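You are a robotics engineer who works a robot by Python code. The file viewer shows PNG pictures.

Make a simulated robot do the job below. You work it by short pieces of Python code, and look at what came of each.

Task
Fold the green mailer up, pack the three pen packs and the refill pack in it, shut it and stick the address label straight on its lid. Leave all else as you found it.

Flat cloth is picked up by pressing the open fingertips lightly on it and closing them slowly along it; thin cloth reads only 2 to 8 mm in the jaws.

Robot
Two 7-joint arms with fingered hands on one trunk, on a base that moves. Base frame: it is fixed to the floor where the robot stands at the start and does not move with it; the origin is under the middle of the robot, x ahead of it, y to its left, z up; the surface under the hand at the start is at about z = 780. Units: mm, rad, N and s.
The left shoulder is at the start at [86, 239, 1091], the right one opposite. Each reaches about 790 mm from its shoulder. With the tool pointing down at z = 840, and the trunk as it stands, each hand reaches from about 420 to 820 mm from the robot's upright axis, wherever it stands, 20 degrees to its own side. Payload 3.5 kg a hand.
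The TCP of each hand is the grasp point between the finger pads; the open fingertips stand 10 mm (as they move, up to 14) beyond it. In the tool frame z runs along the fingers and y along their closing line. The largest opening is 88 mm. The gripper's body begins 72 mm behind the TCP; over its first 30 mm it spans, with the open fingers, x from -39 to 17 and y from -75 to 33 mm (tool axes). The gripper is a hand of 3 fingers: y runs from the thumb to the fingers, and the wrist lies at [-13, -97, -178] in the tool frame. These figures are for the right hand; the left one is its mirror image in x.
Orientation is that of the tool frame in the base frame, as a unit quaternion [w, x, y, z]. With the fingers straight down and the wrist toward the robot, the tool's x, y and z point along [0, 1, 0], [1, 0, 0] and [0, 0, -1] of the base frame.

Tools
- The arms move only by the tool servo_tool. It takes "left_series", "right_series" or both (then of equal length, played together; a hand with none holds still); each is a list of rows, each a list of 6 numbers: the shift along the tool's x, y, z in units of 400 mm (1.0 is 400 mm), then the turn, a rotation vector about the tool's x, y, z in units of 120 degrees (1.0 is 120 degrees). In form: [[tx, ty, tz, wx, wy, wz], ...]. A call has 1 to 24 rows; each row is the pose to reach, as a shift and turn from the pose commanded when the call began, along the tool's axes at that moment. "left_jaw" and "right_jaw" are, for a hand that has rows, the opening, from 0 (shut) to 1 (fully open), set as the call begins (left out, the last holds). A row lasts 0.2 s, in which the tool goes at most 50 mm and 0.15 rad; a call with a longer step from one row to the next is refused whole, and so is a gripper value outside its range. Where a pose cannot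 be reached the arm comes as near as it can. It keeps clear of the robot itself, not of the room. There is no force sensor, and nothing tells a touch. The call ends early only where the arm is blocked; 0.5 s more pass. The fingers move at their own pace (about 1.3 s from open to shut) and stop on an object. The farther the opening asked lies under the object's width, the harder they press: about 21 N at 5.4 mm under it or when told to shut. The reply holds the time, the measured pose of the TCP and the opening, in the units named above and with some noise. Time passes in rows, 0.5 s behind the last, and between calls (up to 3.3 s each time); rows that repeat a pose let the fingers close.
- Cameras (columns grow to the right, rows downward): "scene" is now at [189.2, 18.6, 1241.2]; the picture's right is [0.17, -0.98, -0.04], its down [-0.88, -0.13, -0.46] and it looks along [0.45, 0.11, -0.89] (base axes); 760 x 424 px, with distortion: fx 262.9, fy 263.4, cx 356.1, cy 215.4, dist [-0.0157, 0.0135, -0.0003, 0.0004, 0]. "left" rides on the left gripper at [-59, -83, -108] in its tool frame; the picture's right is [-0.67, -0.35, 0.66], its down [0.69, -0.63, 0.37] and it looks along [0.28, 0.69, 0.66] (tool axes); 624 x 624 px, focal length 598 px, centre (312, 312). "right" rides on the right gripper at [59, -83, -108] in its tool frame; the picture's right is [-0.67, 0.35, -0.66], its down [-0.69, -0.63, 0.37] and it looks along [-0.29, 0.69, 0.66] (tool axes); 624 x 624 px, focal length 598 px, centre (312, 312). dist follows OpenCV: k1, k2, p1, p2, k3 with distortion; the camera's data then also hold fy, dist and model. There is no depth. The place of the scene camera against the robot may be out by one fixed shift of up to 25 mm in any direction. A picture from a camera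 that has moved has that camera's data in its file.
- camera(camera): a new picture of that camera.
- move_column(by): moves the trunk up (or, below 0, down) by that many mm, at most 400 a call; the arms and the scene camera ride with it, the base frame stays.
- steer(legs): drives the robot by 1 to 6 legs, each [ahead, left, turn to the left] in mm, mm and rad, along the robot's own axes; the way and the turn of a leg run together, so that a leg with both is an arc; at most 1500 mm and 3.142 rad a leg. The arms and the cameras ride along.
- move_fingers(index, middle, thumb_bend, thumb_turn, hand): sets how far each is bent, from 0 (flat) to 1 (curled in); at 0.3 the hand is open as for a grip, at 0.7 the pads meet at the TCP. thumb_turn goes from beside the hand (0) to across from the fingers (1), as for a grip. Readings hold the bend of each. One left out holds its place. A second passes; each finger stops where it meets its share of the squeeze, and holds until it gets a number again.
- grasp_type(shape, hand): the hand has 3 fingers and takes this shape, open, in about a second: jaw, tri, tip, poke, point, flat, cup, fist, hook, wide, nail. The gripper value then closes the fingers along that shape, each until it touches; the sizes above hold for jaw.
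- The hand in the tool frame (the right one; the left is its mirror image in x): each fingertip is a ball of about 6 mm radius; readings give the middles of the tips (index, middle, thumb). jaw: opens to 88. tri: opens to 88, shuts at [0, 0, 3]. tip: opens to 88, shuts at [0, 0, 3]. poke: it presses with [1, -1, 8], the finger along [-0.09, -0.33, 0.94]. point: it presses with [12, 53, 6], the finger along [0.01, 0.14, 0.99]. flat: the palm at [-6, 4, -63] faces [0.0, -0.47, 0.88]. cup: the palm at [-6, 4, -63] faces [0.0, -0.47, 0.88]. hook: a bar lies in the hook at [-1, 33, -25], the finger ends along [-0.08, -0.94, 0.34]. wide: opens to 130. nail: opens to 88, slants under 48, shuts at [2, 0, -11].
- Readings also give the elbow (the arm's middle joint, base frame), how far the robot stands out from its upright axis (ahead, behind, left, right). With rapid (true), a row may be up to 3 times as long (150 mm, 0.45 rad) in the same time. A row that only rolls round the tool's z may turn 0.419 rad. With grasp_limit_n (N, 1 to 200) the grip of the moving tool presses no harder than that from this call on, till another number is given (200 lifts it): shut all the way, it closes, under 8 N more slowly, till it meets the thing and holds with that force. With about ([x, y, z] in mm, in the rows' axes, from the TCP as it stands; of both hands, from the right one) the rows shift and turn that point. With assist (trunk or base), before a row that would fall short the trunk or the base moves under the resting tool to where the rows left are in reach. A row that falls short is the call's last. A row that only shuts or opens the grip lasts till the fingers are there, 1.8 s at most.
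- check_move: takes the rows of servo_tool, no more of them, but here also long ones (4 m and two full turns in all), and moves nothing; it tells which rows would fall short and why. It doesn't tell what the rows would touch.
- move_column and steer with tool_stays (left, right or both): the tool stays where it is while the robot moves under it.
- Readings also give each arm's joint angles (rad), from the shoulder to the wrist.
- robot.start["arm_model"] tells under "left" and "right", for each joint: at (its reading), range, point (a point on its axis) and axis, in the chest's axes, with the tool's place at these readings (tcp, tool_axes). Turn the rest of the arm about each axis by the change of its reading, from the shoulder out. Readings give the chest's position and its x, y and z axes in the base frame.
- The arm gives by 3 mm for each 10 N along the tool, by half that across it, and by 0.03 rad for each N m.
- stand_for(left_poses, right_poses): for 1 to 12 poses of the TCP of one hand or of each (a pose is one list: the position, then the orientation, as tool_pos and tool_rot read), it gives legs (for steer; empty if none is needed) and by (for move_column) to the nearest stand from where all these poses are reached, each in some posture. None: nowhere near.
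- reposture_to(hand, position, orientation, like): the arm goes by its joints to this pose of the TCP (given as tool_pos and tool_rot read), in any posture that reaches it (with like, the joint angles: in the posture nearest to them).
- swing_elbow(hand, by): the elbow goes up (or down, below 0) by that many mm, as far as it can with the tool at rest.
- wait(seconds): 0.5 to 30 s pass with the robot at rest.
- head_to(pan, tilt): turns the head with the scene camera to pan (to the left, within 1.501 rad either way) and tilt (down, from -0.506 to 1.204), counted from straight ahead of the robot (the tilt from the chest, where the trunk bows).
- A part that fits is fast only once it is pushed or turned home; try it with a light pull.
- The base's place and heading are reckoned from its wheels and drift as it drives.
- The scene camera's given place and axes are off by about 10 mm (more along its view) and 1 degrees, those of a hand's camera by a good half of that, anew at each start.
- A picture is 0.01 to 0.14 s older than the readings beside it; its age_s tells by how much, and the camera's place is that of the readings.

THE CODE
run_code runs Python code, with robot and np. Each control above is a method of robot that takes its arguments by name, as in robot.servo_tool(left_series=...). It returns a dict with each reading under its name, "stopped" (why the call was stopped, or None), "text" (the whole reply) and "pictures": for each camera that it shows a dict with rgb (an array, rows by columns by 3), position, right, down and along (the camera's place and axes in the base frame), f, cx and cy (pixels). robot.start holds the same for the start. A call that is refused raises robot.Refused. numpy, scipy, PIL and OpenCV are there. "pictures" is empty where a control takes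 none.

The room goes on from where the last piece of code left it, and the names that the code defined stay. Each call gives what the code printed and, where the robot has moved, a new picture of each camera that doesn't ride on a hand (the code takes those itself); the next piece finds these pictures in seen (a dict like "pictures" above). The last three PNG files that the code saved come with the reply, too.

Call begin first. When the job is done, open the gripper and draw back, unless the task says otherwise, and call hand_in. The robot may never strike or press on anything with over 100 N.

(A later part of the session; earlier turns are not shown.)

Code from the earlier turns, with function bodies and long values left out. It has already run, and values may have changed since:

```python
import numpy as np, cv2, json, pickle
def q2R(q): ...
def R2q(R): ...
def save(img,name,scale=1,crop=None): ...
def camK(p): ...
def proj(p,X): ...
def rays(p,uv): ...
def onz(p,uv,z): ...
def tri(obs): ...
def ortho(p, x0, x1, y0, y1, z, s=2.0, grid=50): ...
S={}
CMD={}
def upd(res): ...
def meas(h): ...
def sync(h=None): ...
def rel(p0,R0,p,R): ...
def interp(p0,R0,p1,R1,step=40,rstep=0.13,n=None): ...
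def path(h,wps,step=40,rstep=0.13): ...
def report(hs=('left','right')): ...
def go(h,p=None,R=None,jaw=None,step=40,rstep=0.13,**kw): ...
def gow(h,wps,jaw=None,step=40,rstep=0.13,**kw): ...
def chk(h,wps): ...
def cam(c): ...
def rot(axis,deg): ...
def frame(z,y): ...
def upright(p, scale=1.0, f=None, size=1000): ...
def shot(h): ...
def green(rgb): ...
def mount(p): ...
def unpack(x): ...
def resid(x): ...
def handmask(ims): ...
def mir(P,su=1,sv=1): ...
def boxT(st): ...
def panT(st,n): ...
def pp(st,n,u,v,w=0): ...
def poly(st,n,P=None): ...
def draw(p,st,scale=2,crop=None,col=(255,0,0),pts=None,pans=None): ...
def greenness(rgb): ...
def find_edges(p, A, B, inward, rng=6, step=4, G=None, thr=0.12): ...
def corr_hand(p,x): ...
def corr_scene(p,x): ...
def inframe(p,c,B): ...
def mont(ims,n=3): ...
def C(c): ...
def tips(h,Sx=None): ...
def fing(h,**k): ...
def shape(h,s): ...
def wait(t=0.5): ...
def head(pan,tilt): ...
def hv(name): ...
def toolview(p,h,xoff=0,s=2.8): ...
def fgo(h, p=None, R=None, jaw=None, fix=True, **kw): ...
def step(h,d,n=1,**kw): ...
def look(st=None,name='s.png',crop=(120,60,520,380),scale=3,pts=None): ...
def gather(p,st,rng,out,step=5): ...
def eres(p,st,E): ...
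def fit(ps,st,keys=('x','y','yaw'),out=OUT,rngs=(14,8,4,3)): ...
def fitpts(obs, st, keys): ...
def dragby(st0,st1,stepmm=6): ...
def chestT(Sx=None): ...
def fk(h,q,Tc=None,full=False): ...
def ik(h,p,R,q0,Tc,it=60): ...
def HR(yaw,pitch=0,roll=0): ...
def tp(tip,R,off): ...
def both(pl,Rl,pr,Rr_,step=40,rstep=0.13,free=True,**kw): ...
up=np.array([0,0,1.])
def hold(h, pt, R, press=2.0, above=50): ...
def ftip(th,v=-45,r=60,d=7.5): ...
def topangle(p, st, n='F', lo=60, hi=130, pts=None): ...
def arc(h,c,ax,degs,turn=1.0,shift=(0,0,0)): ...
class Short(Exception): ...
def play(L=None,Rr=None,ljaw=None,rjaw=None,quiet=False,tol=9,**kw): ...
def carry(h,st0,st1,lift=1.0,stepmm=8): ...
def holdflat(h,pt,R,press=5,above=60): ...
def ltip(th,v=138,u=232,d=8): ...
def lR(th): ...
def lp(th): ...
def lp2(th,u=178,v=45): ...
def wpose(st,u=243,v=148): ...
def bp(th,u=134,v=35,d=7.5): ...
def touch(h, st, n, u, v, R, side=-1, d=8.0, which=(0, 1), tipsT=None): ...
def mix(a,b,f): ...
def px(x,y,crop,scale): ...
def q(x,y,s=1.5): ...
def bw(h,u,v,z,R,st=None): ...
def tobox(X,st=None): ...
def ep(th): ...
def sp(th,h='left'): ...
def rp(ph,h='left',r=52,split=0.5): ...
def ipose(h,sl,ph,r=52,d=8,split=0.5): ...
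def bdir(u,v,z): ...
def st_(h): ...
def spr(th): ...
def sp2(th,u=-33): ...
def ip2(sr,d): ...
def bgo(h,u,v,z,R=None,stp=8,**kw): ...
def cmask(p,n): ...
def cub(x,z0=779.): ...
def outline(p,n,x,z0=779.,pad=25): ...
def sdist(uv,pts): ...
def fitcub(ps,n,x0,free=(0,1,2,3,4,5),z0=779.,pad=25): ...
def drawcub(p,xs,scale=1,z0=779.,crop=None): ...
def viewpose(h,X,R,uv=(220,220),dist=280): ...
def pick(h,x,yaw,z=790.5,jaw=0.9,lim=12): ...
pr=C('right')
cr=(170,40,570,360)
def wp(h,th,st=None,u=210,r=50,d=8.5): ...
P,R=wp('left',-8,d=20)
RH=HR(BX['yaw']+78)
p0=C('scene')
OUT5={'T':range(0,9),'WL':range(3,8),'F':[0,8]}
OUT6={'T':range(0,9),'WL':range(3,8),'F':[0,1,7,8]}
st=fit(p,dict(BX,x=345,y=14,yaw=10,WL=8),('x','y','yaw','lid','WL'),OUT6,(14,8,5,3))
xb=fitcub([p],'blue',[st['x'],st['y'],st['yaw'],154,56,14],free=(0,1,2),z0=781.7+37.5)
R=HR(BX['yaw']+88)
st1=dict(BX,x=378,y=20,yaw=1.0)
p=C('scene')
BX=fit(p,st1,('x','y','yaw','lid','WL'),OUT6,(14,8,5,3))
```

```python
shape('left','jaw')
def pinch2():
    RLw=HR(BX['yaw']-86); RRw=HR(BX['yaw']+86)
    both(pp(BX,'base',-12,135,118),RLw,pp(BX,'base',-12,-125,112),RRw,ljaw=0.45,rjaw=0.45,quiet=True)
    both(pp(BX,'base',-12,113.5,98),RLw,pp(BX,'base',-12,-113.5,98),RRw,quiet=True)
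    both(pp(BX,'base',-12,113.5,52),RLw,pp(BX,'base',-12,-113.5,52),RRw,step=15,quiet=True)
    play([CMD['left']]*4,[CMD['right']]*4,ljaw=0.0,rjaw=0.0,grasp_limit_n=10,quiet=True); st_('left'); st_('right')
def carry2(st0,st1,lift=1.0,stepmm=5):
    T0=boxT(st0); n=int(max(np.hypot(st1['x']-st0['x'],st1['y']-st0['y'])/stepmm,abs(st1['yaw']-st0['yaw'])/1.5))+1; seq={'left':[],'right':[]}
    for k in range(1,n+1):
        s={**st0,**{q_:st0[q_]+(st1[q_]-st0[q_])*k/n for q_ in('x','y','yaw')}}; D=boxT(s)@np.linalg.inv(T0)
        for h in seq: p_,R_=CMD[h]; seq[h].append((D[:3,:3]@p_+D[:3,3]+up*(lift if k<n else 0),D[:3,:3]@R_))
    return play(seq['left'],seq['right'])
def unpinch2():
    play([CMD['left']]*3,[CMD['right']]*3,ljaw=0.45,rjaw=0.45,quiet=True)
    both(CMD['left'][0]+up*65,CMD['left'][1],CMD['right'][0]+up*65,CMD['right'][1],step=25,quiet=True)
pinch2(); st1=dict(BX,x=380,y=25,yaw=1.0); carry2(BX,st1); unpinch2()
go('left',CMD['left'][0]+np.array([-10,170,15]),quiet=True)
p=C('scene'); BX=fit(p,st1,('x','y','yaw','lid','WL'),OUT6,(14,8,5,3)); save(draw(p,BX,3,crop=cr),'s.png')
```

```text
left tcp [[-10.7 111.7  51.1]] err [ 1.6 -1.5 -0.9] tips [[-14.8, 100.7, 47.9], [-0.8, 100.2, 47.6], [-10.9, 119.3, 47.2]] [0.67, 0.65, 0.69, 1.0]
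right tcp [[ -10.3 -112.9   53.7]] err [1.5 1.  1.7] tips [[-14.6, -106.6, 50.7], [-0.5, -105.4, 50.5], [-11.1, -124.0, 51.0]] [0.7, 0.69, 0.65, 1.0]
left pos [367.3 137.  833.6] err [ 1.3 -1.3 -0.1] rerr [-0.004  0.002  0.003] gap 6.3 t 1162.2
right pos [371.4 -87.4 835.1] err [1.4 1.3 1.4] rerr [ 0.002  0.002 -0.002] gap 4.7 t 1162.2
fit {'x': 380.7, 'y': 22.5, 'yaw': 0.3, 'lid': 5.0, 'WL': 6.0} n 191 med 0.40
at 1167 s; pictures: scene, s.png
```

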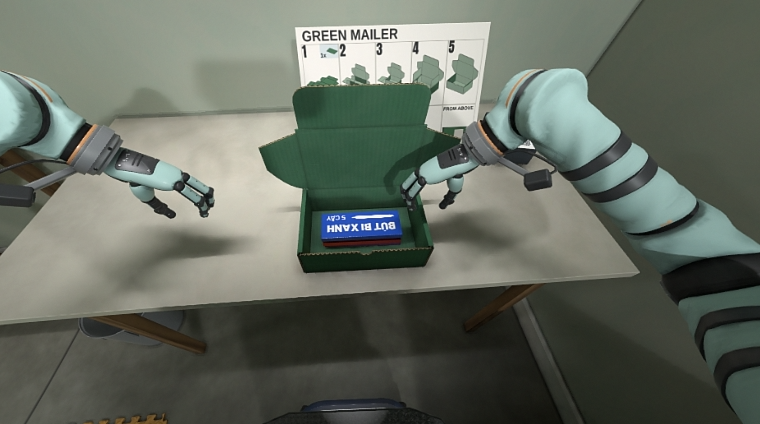

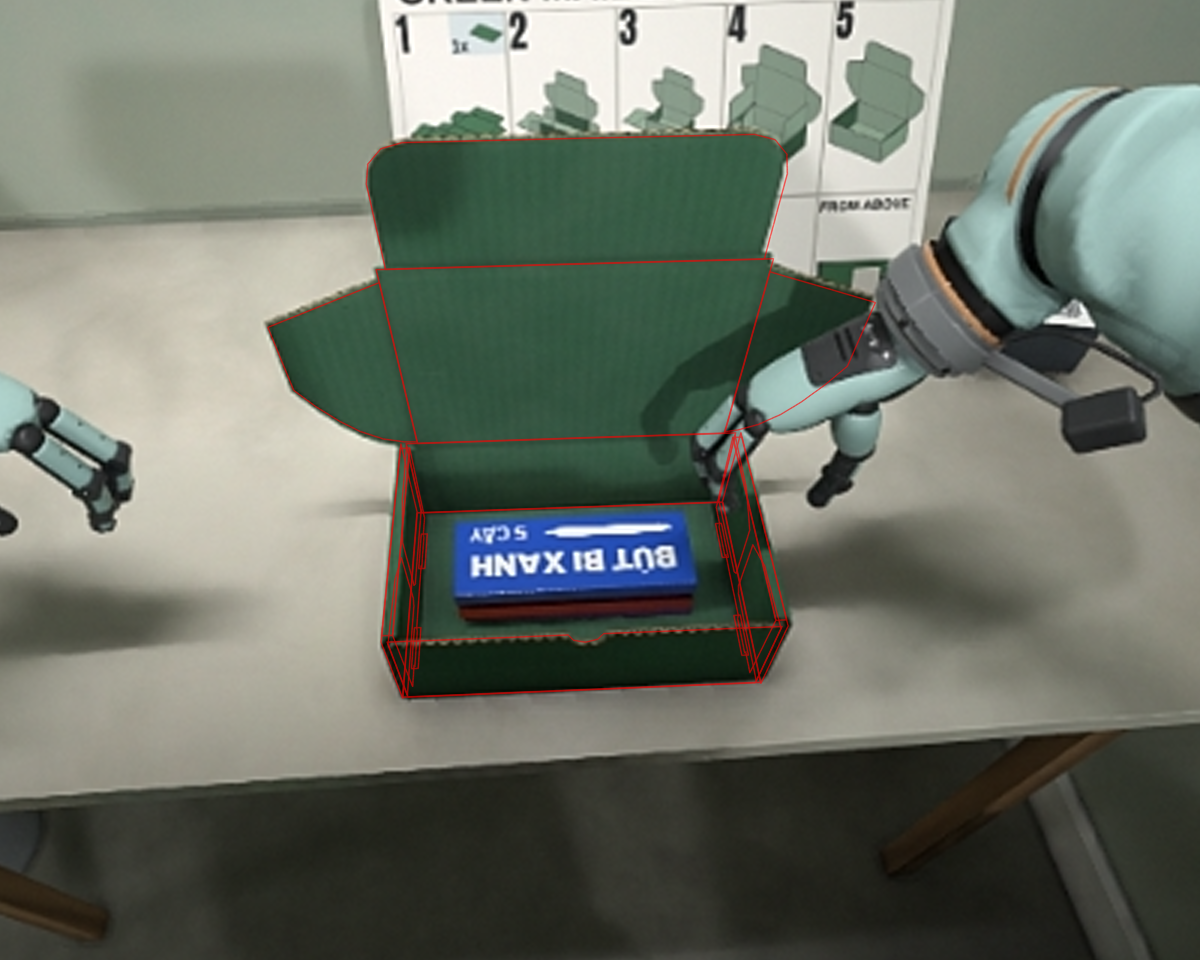

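```python
def press(h,pt,R,want=4.5,above=50):
    pt=np.array(pt,float); fgo(h,pt+up*above,R,fix=False); fgo(h,pt+up*18,R)
    e0=(meas(h)[0]-CMD[h][0])[2]; tz=tips(h)[:,2].min()-6
    step(h,[0,0,pt[2]-tz-2],n=3)
    for k in range(4):
        e=(meas(h)[0]-CMD[h][0])[2]-e0
        if e>want-0.7: break
        step(h,[0,0,-min(3.5,want-e+0.3)],tol=12)
    print('pressed',round((meas(h)[0]-CMD[h][0])[2]-e0,1)); st_(h)
shape('left','flat')
press('right',pp(BX,'base',-2,-5,51),HR(BX['yaw']+78),above=60)
P,R=wp('left',0,d=20)
gow('left',[(P+np.array([0,70,10]),R)],quiet=True); fgo('left',P,R)
play(L=[wp('left',t) for t in np.arange(2,46,6.)]); st_('left')
p=C('scene'); st=fit(p,dict(BX,WL=35,lid=9),('x','y','yaw','lid','WL'),OUT6,(14,8,5,3))
save(draw(p,st,3,crop=cr),'s.png'); save(draw(C('left'),st,1.2),'r.png')
```

```text
right pos [379.2  15.2 891.7] err [ 0.5 -2.3 -1. ] rerr [-0.    -0.004  0.003] gap 37.9 t 1169.5
right pos [378.   17.5 850.1] err [-0.7  0.  -0.6] rerr [ 0.003 -0.008  0.003] gap 37.9 t 1171.0
pressed 4.6
right tcp [[-2.8 -4.4 56.4]] err [-0.8  0.6  4. ] tips [[-2.2, 20.7, 53.1], [11.3, 18.0, 53.9], [-8.2, -31.3, 53.0]] [0.52, 0.52, 0.52, 1.0]
left pos [491.2 256.3 882.4] err [-0.7  0.2 -1.8] rerr [ 0.003 -0.002  0.006] gap 80.8 t 1175.6
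left pos [429.4 249.3 878.6] err [-1.  -1.7 -1.7] rerr [0.003 0.003 0.007] gap 80.8 t 1177.6
left tcp [[ 49.8 226.6  96.9]] err [-1.  -1.7 -1.7] tips [[36.9, 151.9, 134.1], [54.9, 143.0, 130.4], [14.2, 189.5, 144.3]] [0.0, 0.0, 0.7, 0.0]
fit {'x': 381.1, 'y': 21.3, 'yaw': 1.0, 'lid': 9.2, 'WL': 37.9} n 186 med 0.29
at 1178 s; pictures: scene, s.png, r.png
```

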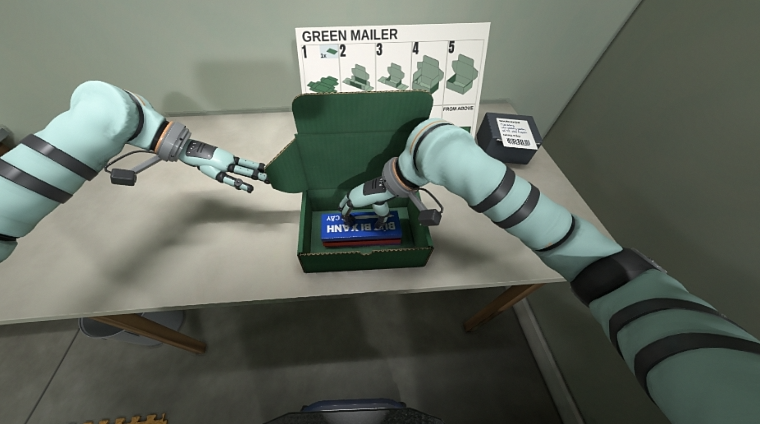

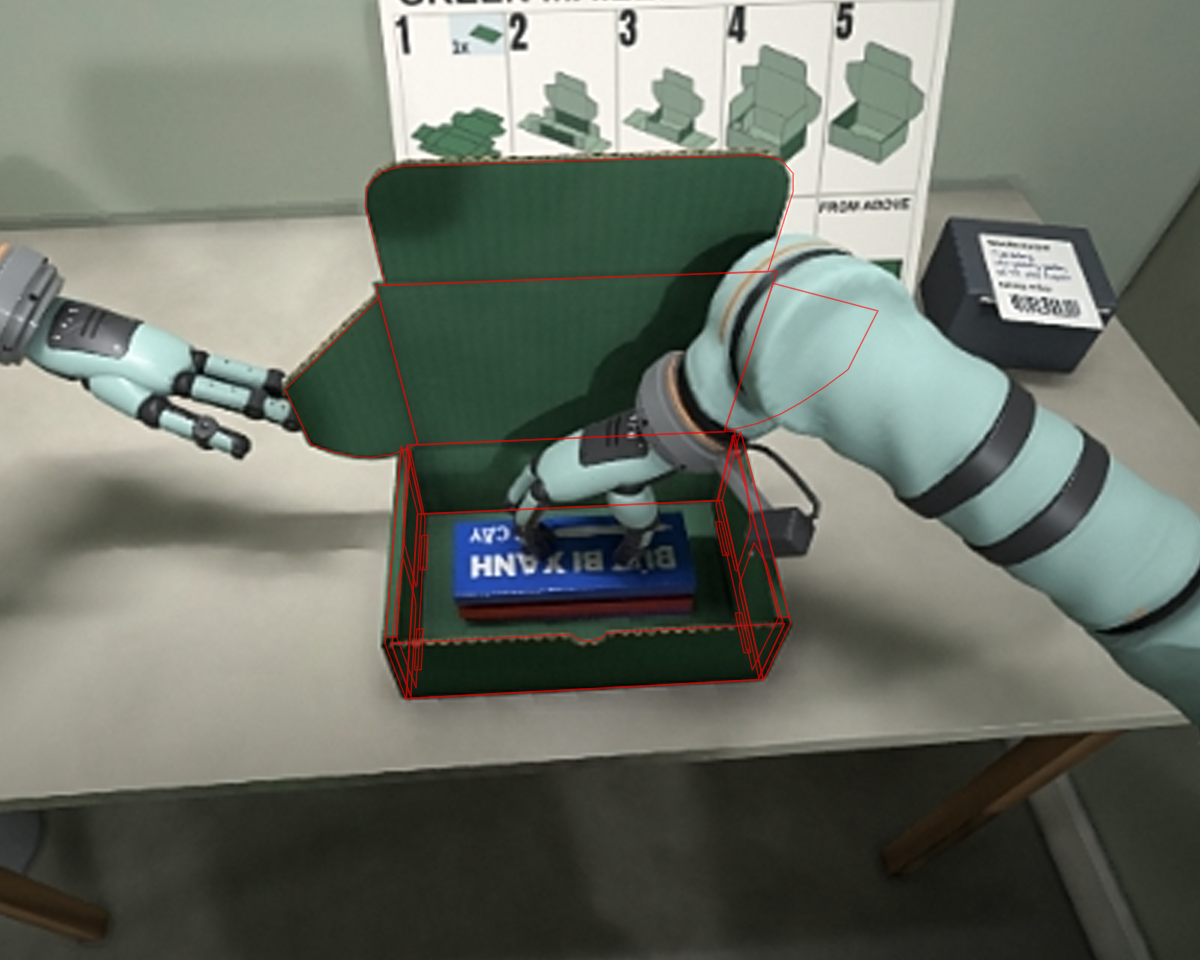

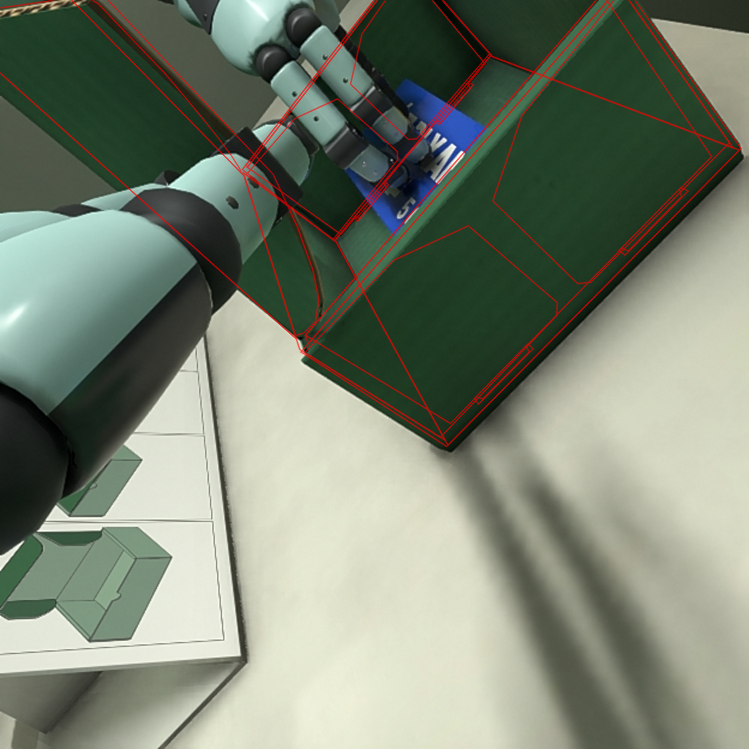

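```python
BX.update(x=st['x'],y=st['y'],yaw=0.7)
stl=dict(BX,lid=8.5)
play(L=[wp('left',t,stl,d=7) for t in np.arange(46,117,7.)]); st_('left')
p=C('scene'); pl=C('left'); st=fit([p],dict(BX,WL=112,lid=8),('lid','WL'),OUT6,(8,5,3))
save(draw(p,st,3,crop=cr),'s.png'); save(mont([draw(pl,st,1),draw(C('right'),st,1)],2),'r.png',1.2)
```

```text
left pos [393.5 195.8 871.8] err [ 0.  -0.3 -2.7] rerr [0.003 0.005 0.003] gap 80.8 t 1180.3
left tcp [[ 14.5 174.3  90.1]] err [ 0.  -0.3 -2.7] tips [[7.5, 98.9, 126.4], [25.8, 91.2, 123.8], [-17.8, 134.4, 137.5]] [0.0, 0.0, 0.7, 0.0]
fit {'lid': 5.5, 'WL': 116.3} n 172 med 0.28
at 1180 s; pictures: scene, s.png, r.png
```

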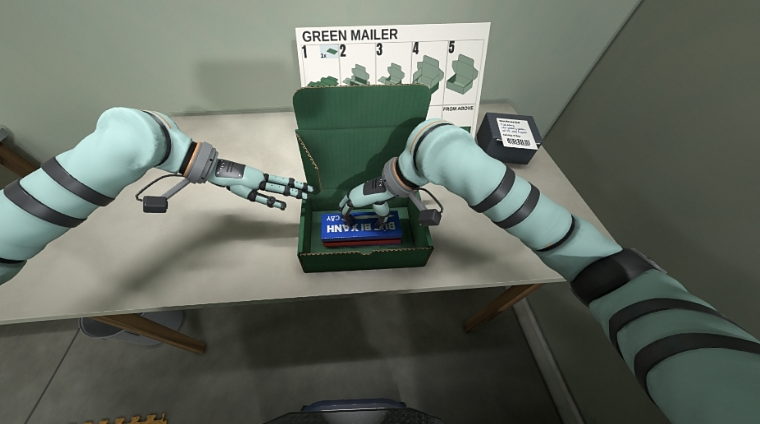

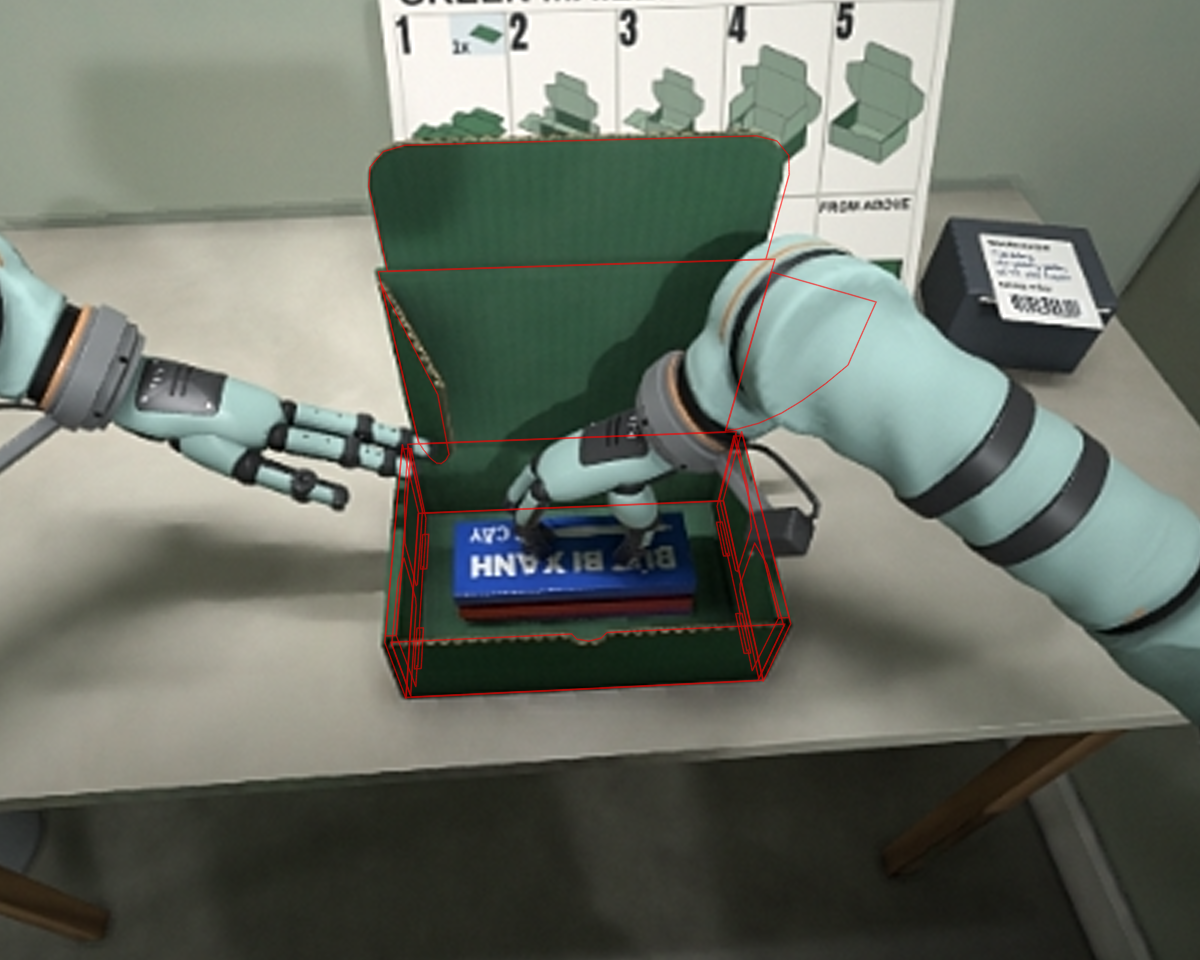

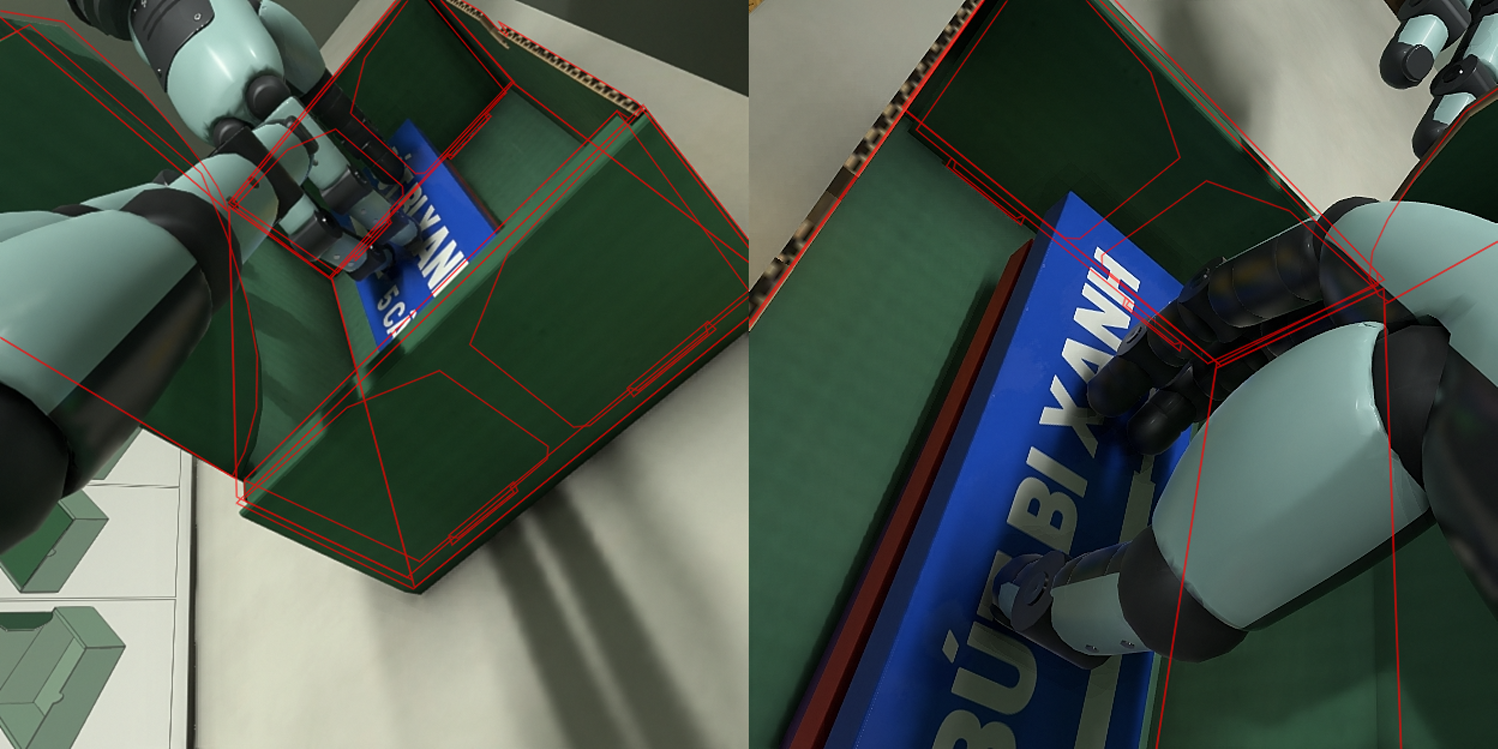

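```python
wait(7)
play(L=[wp('left',t,stl,d=8) for t in (105,95,85,75)],quiet=True); step('left',bdir(0,40,0),n=2); wait(1)
p=C('scene'); pl=C('left'); st=fit([p],dict(BX,WL=90,lid=5.5),('lid','WL'),OUT6,(8,5,3))
save(draw(p,st,5,crop=(250,90,400,290)),'s.png'); save(mont([draw(pl,st,1),draw(C('right'),st,1)],2),'r.png',1.2)
save(p['rgb'],'s2.png',5,crop=(250,90,400,290))
```

```text
fit {'lid': 3.3, 'WL': 92.6} n 177 med 0.30
at 1190 s; pictures: scene, s.png, r.png, s2.png
```

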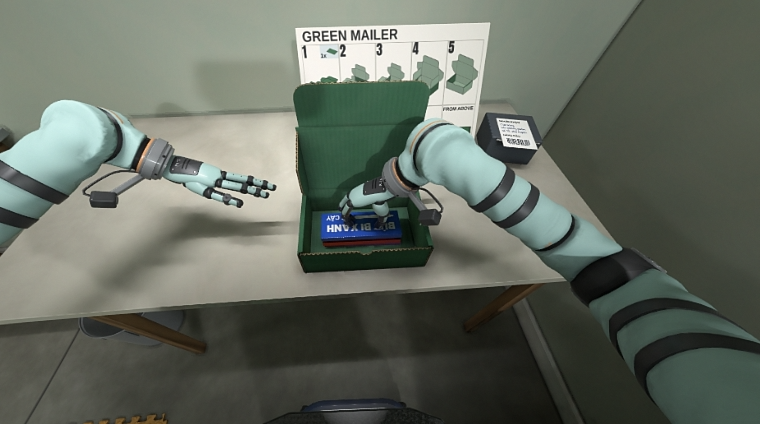

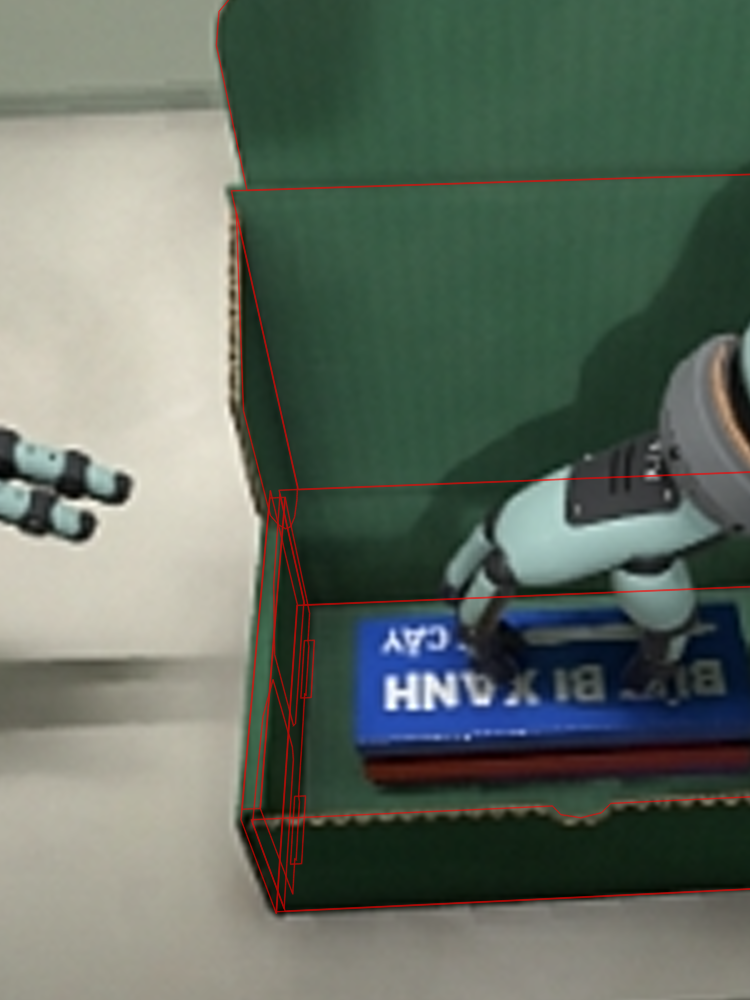

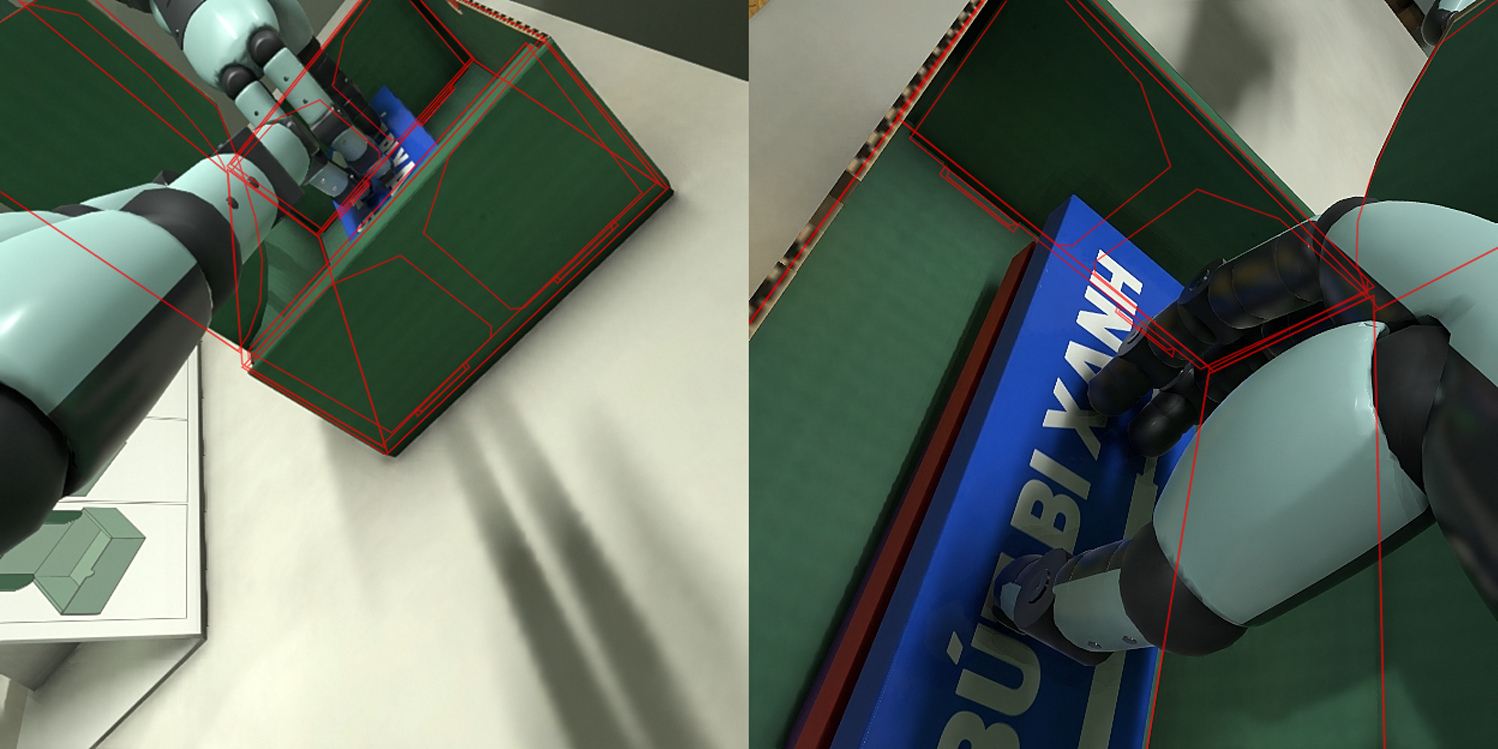

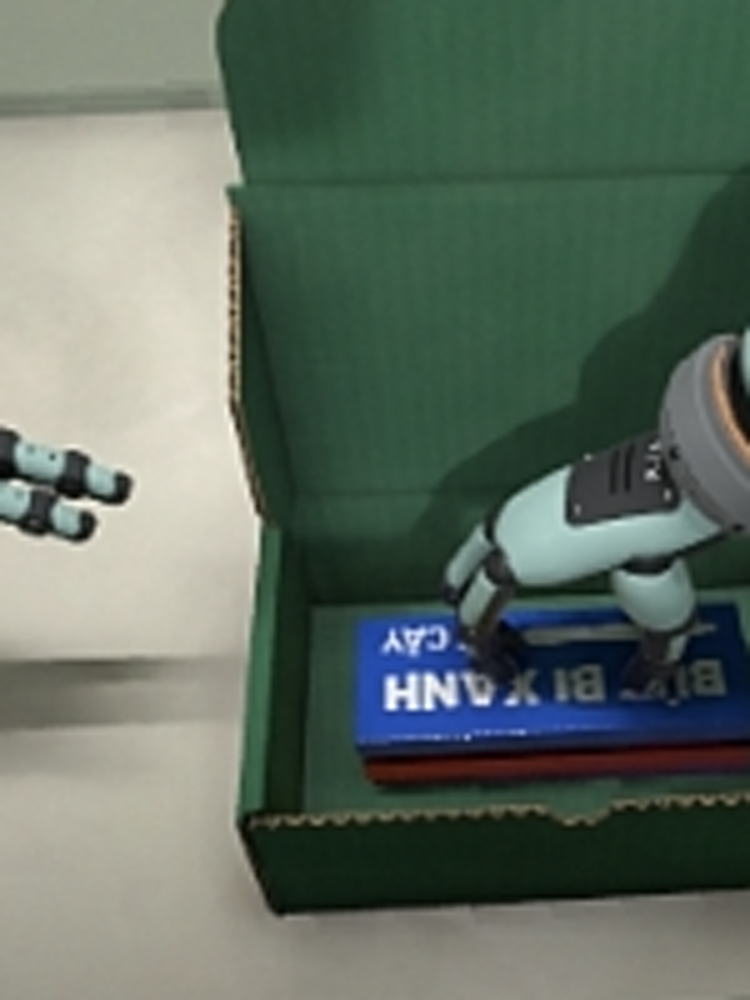

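```python
BX.update(WL=92,lid=3.5)
step('right',[0,0,70],n=3,tol=12)
gow('right',[(pp(BX,'base',-15,-290,135),HR(85,8))],quiet=True)
shape('right','flat')
go('left',pp(BX,'base',-90,230,140),HR(-55),quiet=True); shape('left','jaw')
RH=HR(BX['yaw']-45)
gow('left',[(pp(BX,'base',-75,60,130),RH),(pp(BX,'base',-10,5,118),RH)],jaw=0.35,quiet=True)
p=C('scene'); BX=fit(p,BX,('x','y','yaw','lid','WR'),{'T':range(0,9),'WR':range(3,8),'F':[0,1,7,8]},(6,4,3))
press('left',pp(BX,'base',1,0,48),RH,above=55)
P,R=wp('right',0,d=20)
chk('right',[(P+np.array([0,-70,10]),R),(P,R)]+[wp('right',t) for t in range(0,121,15)])
p=C('scene'); save(draw(p,BX,3,crop=cr),'s.png'); print(S['right_fingertips'])
```

```text
fit {'x': 381.1, 'y': 23.1, 'yaw': 1.1, 'lid': 3.2, 'WR': 2.3} n 180 med 0.25
left pos [382.9  21.7 884.4] err [ 0.8 -1.4 -0.3] rerr [0.001 0.003 0.002] gap 30.7 t 1201.9
left pos [382.3  24.1 848. ] err [0.2 1.  0.3] rerr [ 0.002  0.001 -0.   ] gap 30.7 t 1202.5
pressed 4.4
left tcp [[ 0.1 -0.5 56.4]] err [-0.9 -0.5  4.7] tips [[11.2, -18.9, 53.9], [21.5, -8.9, 53.6], [-15.9, 15.7, 54.9]] [0.56, 0.56, 0.54, 1.0]
every row is in reach
right fingertips at the last pose, as now bent (base frame): [[393.0, -74.0, 917.0], [412.0, -65.0, 914.0], [368.0, -110.0, 927.0]]
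[[10.0, 80.0, -20.7], [-9.6, 88.8, -16.1], [34.3, 47.0, -38.6]]
at 1204 s; pictures: scene, s.png
```

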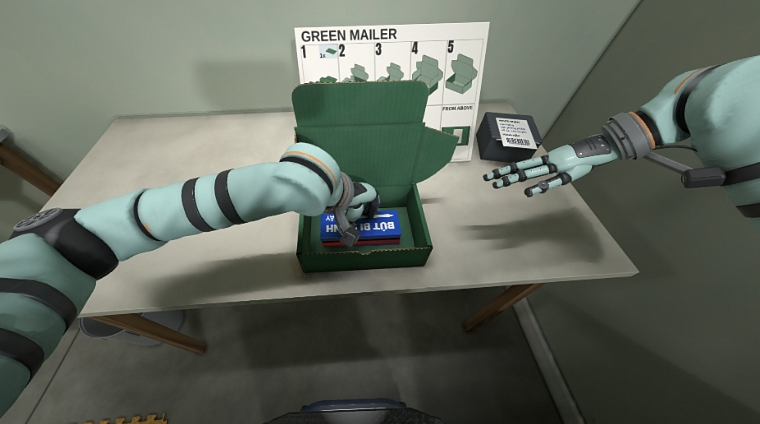

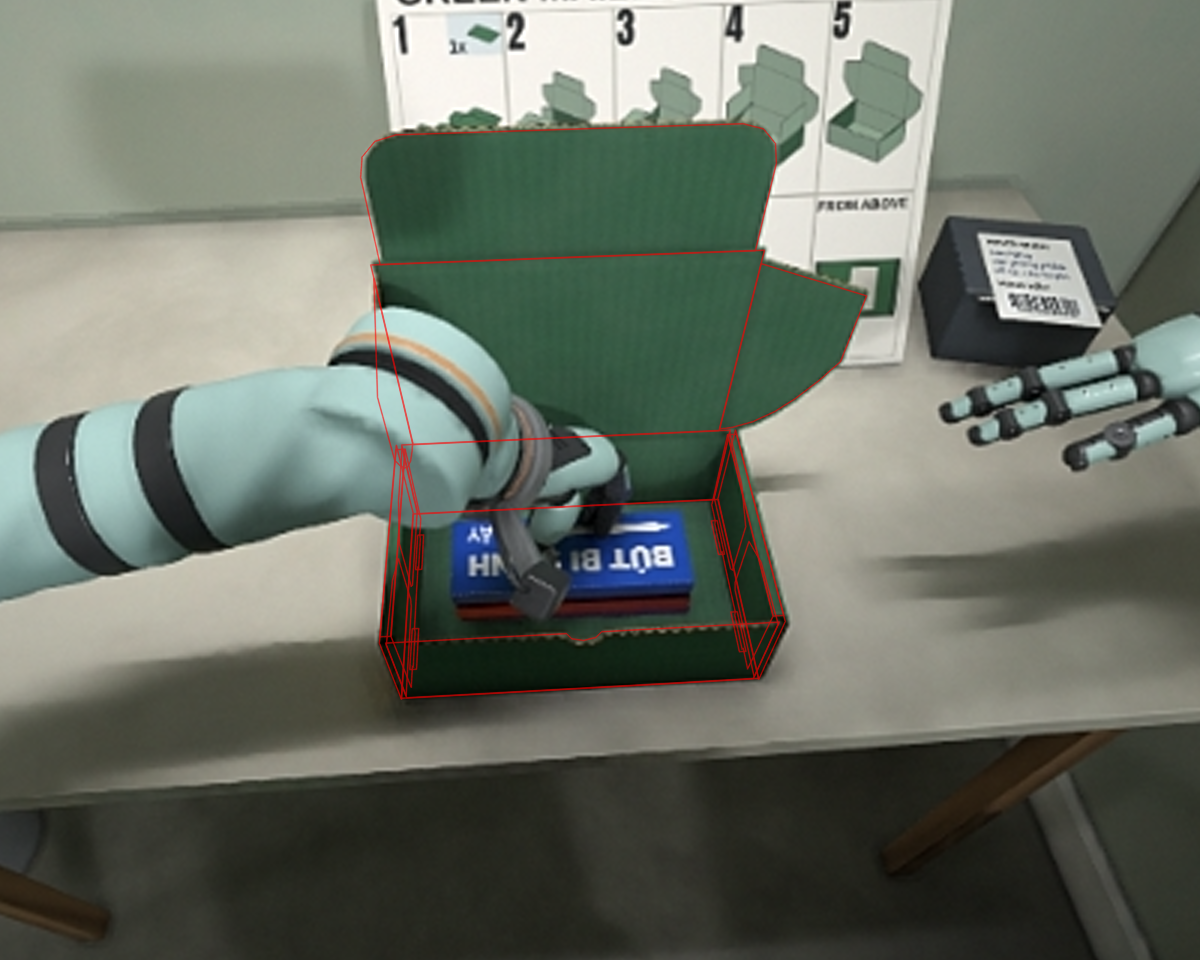

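```python
gow('right',[(P+np.array([0,-70,10]),R)],quiet=True); fgo('right',P,R)
stl=dict(BX,lid=7.5)
play(Rr=[wp('right',t,mix(BX,stl,min(1,t/40))) for t in np.arange(2,46,6.)],quiet=True)
OUT7={'T':range(0,9),'WR':range(3,8),'F':[0,1,7,8]}
p=C('scene'); st=fit(p,dict(BX,WR=40,lid=8),('x','y','yaw','lid','WR'),OUT7,(10,8,5,3))
if abs(st['yaw']-BX['yaw'])<2 and abs(st['x']-BX['x'])<4:
    play(Rr=[wp('right',t,stl,d=7) for t in np.arange(46,117,7.)]); st_('right')
    p=C('scene'); st=fit([p],dict(BX,WR=112,lid=6),('lid','WR'),OUT7,(8,5,3))
save(draw(p,st,3,crop=cr),'s.png'); save(mont([draw(C('left'),st,1),draw(C('right'),st,1)],2),'r.png',1.2)
```

```text
right pos [ 500.2 -209.2  881.4] err [ 1.2 -2.  -1.5] rerr [ 0.004 -0.006 -0.004] gap 80.6 t 1207.1
fit {'x': 380.9, 'y': 22.4, 'yaw': 0.9, 'lid': 12.1, 'WR': 36.5} n 191 med 0.32
right pos [ 400.  -153.3  875.6] err [ 1.2 -1.8 -1.2] rerr [ 0.005 -0.004 -0.007] gap 0.0 t 1212.0
right tcp [[  15.5 -176.7   93.9]] err [ 1.2 -1.8 -1.2] tips [[8.7, -101.9, 132.1], [26.6, -94.0, 127.3], [-17.4, -137.6, 141.5]] [0.0, 0.01, 0.7, 0.0]
fit {'lid': 6.4, 'WR': 113.5} n 177 med 0.27
at 1212 s; pictures: scene, s.png, r.png
```

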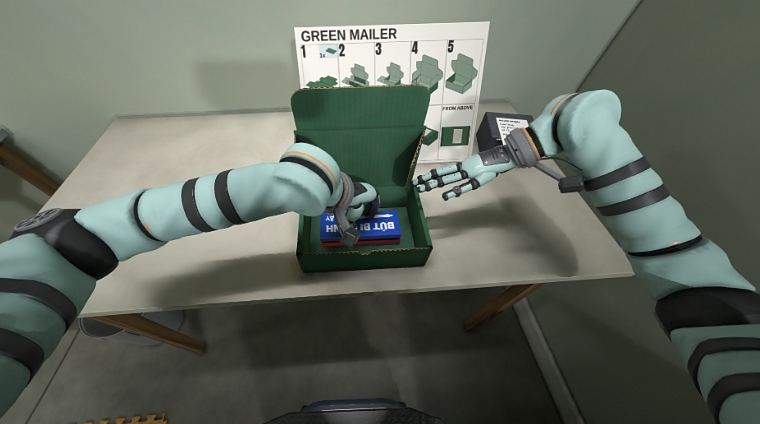

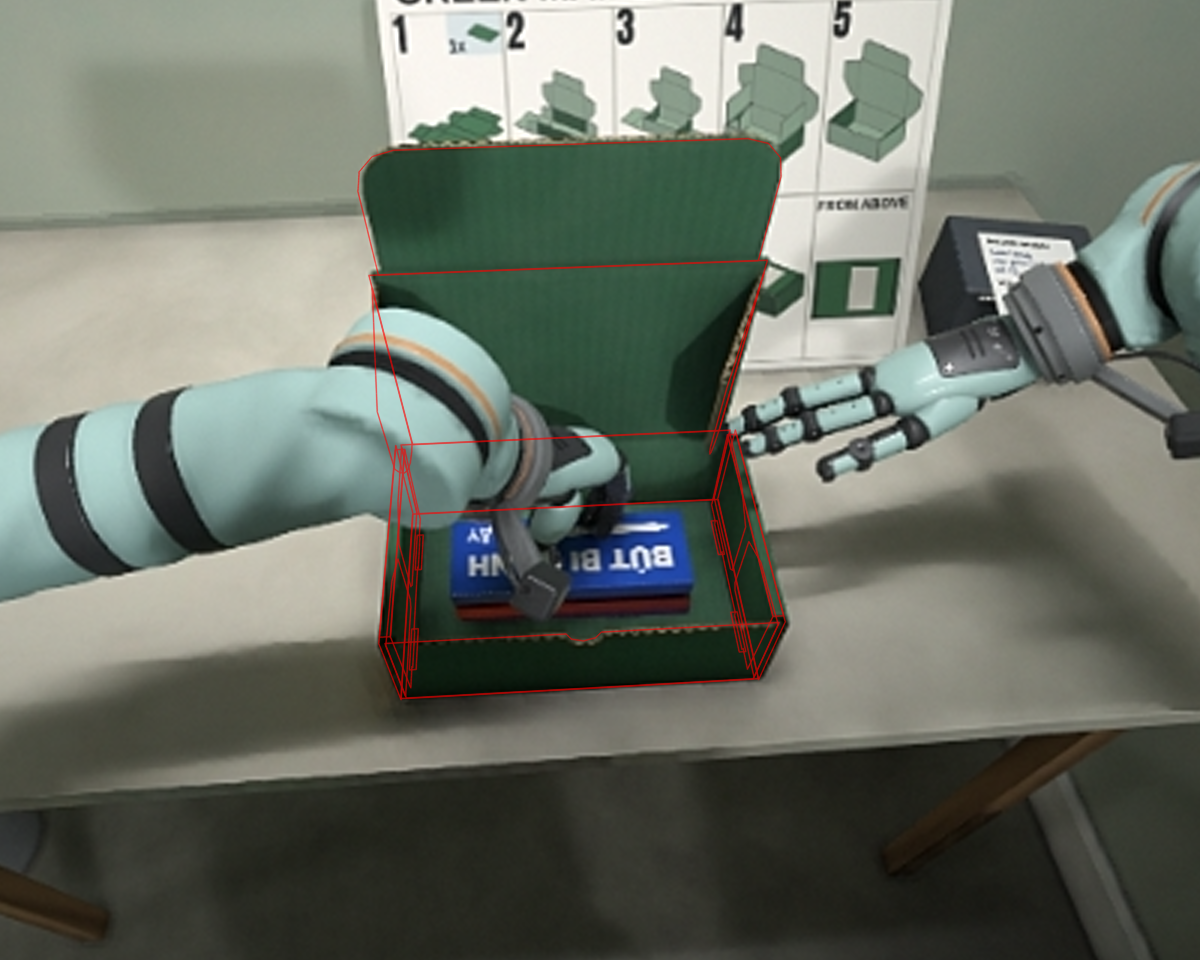

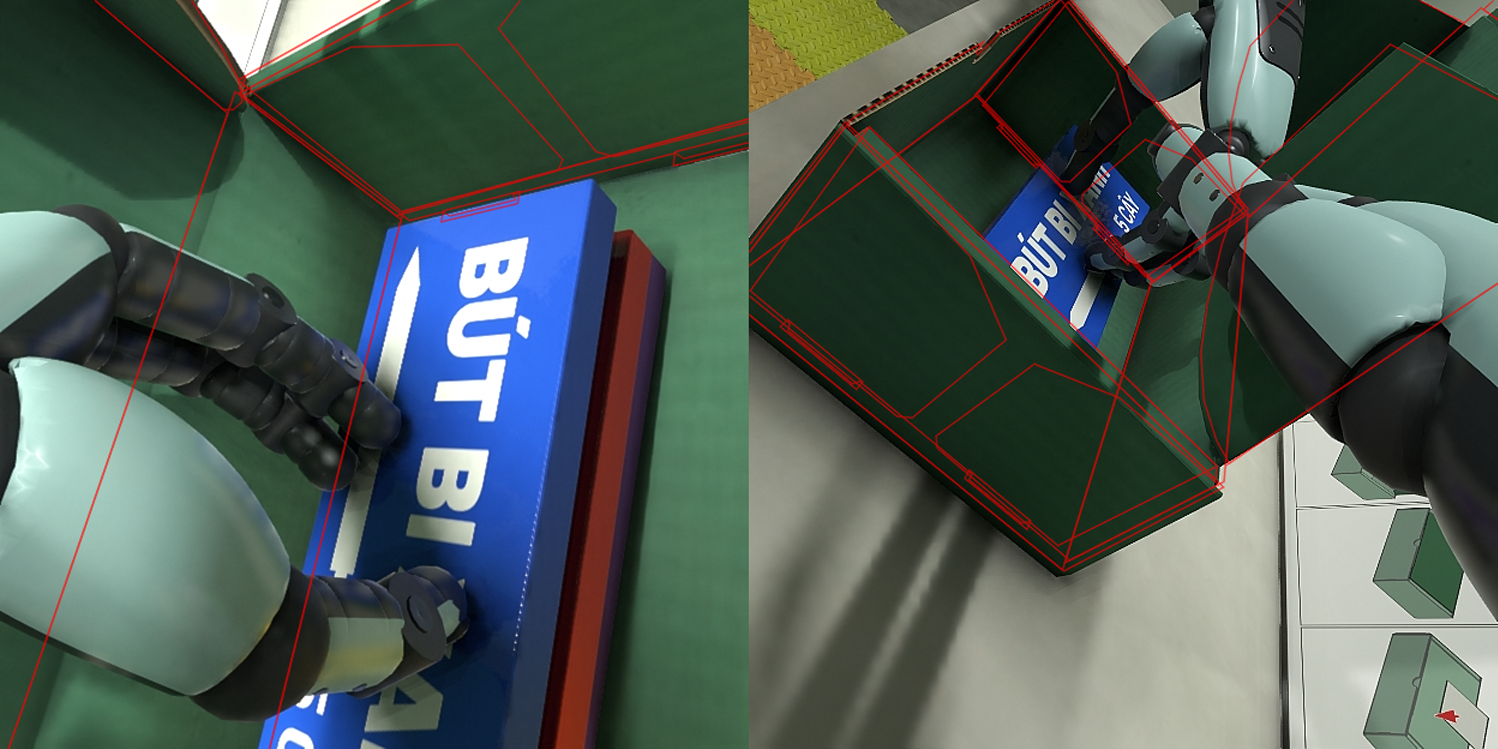

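```python
step('right',bdir(0.5,2.5,0)); wait(7)
play(Rr=[wp('right',t,stl,d=8) for t in (108,97,86,75)],quiet=True); step('right',bdir(0,-60,0),n=2)
step('left',[0,0,65],n=3,tol=12); gow('left',[(pp(BX,'base',-80,60,135),RH),(pp(BX,'base',-110,200,140),HR(-45))],quiet=True)
p=C('scene'); pr=C('right'); pl=C('left')
OUT8={'T':range(0,9),'WR':range(3,8),'WL':range(3,8),'F':[0,1,7,8]}
st=fit([p],dict(BX,WR=92,lid=5),('x','y','yaw','lid','WR','WL'),OUT8,(6,4,3))
save(draw(p,st,4,crop=(260,70,470,290)),'s.png'); save(mont([draw(pl,st,1),draw(pr,st,1)],2),'r.png',1.2)
save(p['rgb'],'s2.png',4,crop=(260,70,470,290))
```

```text
left hand would fall short: row 7 (row 7: joint 4 at its end (1 is at the shoulder); short by 31.0 mm and 0.0 rad; another posture of the arm reaches the last pose; with assist the robot looks for a place from which the rows are in reach)
left fingertips at the last pose, as now bent (base frame): [[278.0, 203.0, 920.0], [288.0, 213.0, 920.0], [251.0, 237.0, 921.0]]
Traceback (most recent call last):
  File "code154", line 3, in <module>
    step('left',[0,0,65],n=3,tol=12); gow('left',[(pp(BX,'base',-80,60,135),RH),(pp(BX,'base',-110,200,140),HR(-45))],quiet=True)
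                                      ~~~^^^^^^^^^^^^^^^^^^^^^^^^^^^^^^^^^^^^^^^^^^^^^^^^^^^^^^^^^^^^^^^^^^^^^^^^^^^^^^^^^^^^^^^^
Short: would fall short; nothing moved in this call
at 1223 s; pictures: scene
```

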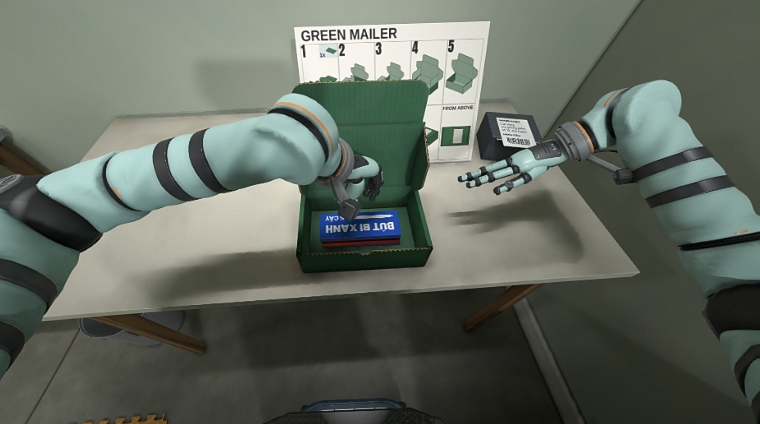

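```python
gow('left',[(pp(BX,'base',-68,15,120),HR(-50)),(pp(BX,'base',-68,215,120),HR(-65))],quiet=True)
p=C('scene'); pr=C('right'); pl=C('left')
OUT8={'T':range(0,9),'WR':range(3,8),'WL':range(3,8),'F':[0,1,7,8]}
st=fit([p],dict(BX,WR=92,lid=5),('x','y','yaw','lid','WR','WL'),OUT8,(6,4,3))
save(mont([draw(p,st,3.5,crop=(260,70,470,290)),cv2.resize(p['rgb'][70:290,260:470],None,fx=3.5,fy=3.5,interpolation=cv2.INTER_CUBIC)],2),'s.png'); save(mont([draw(pl,st,1),draw(pr,st,1)],2),'r.png',1.2)
```

```text
fit {'x': 381.2, 'y': 21.1, 'yaw': 0.8, 'lid': 2.9, 'WR': 95.3, 'WL': 92.4} n 210 med 0.27
at 1225 s; pictures: scene, s.png, r.png
```

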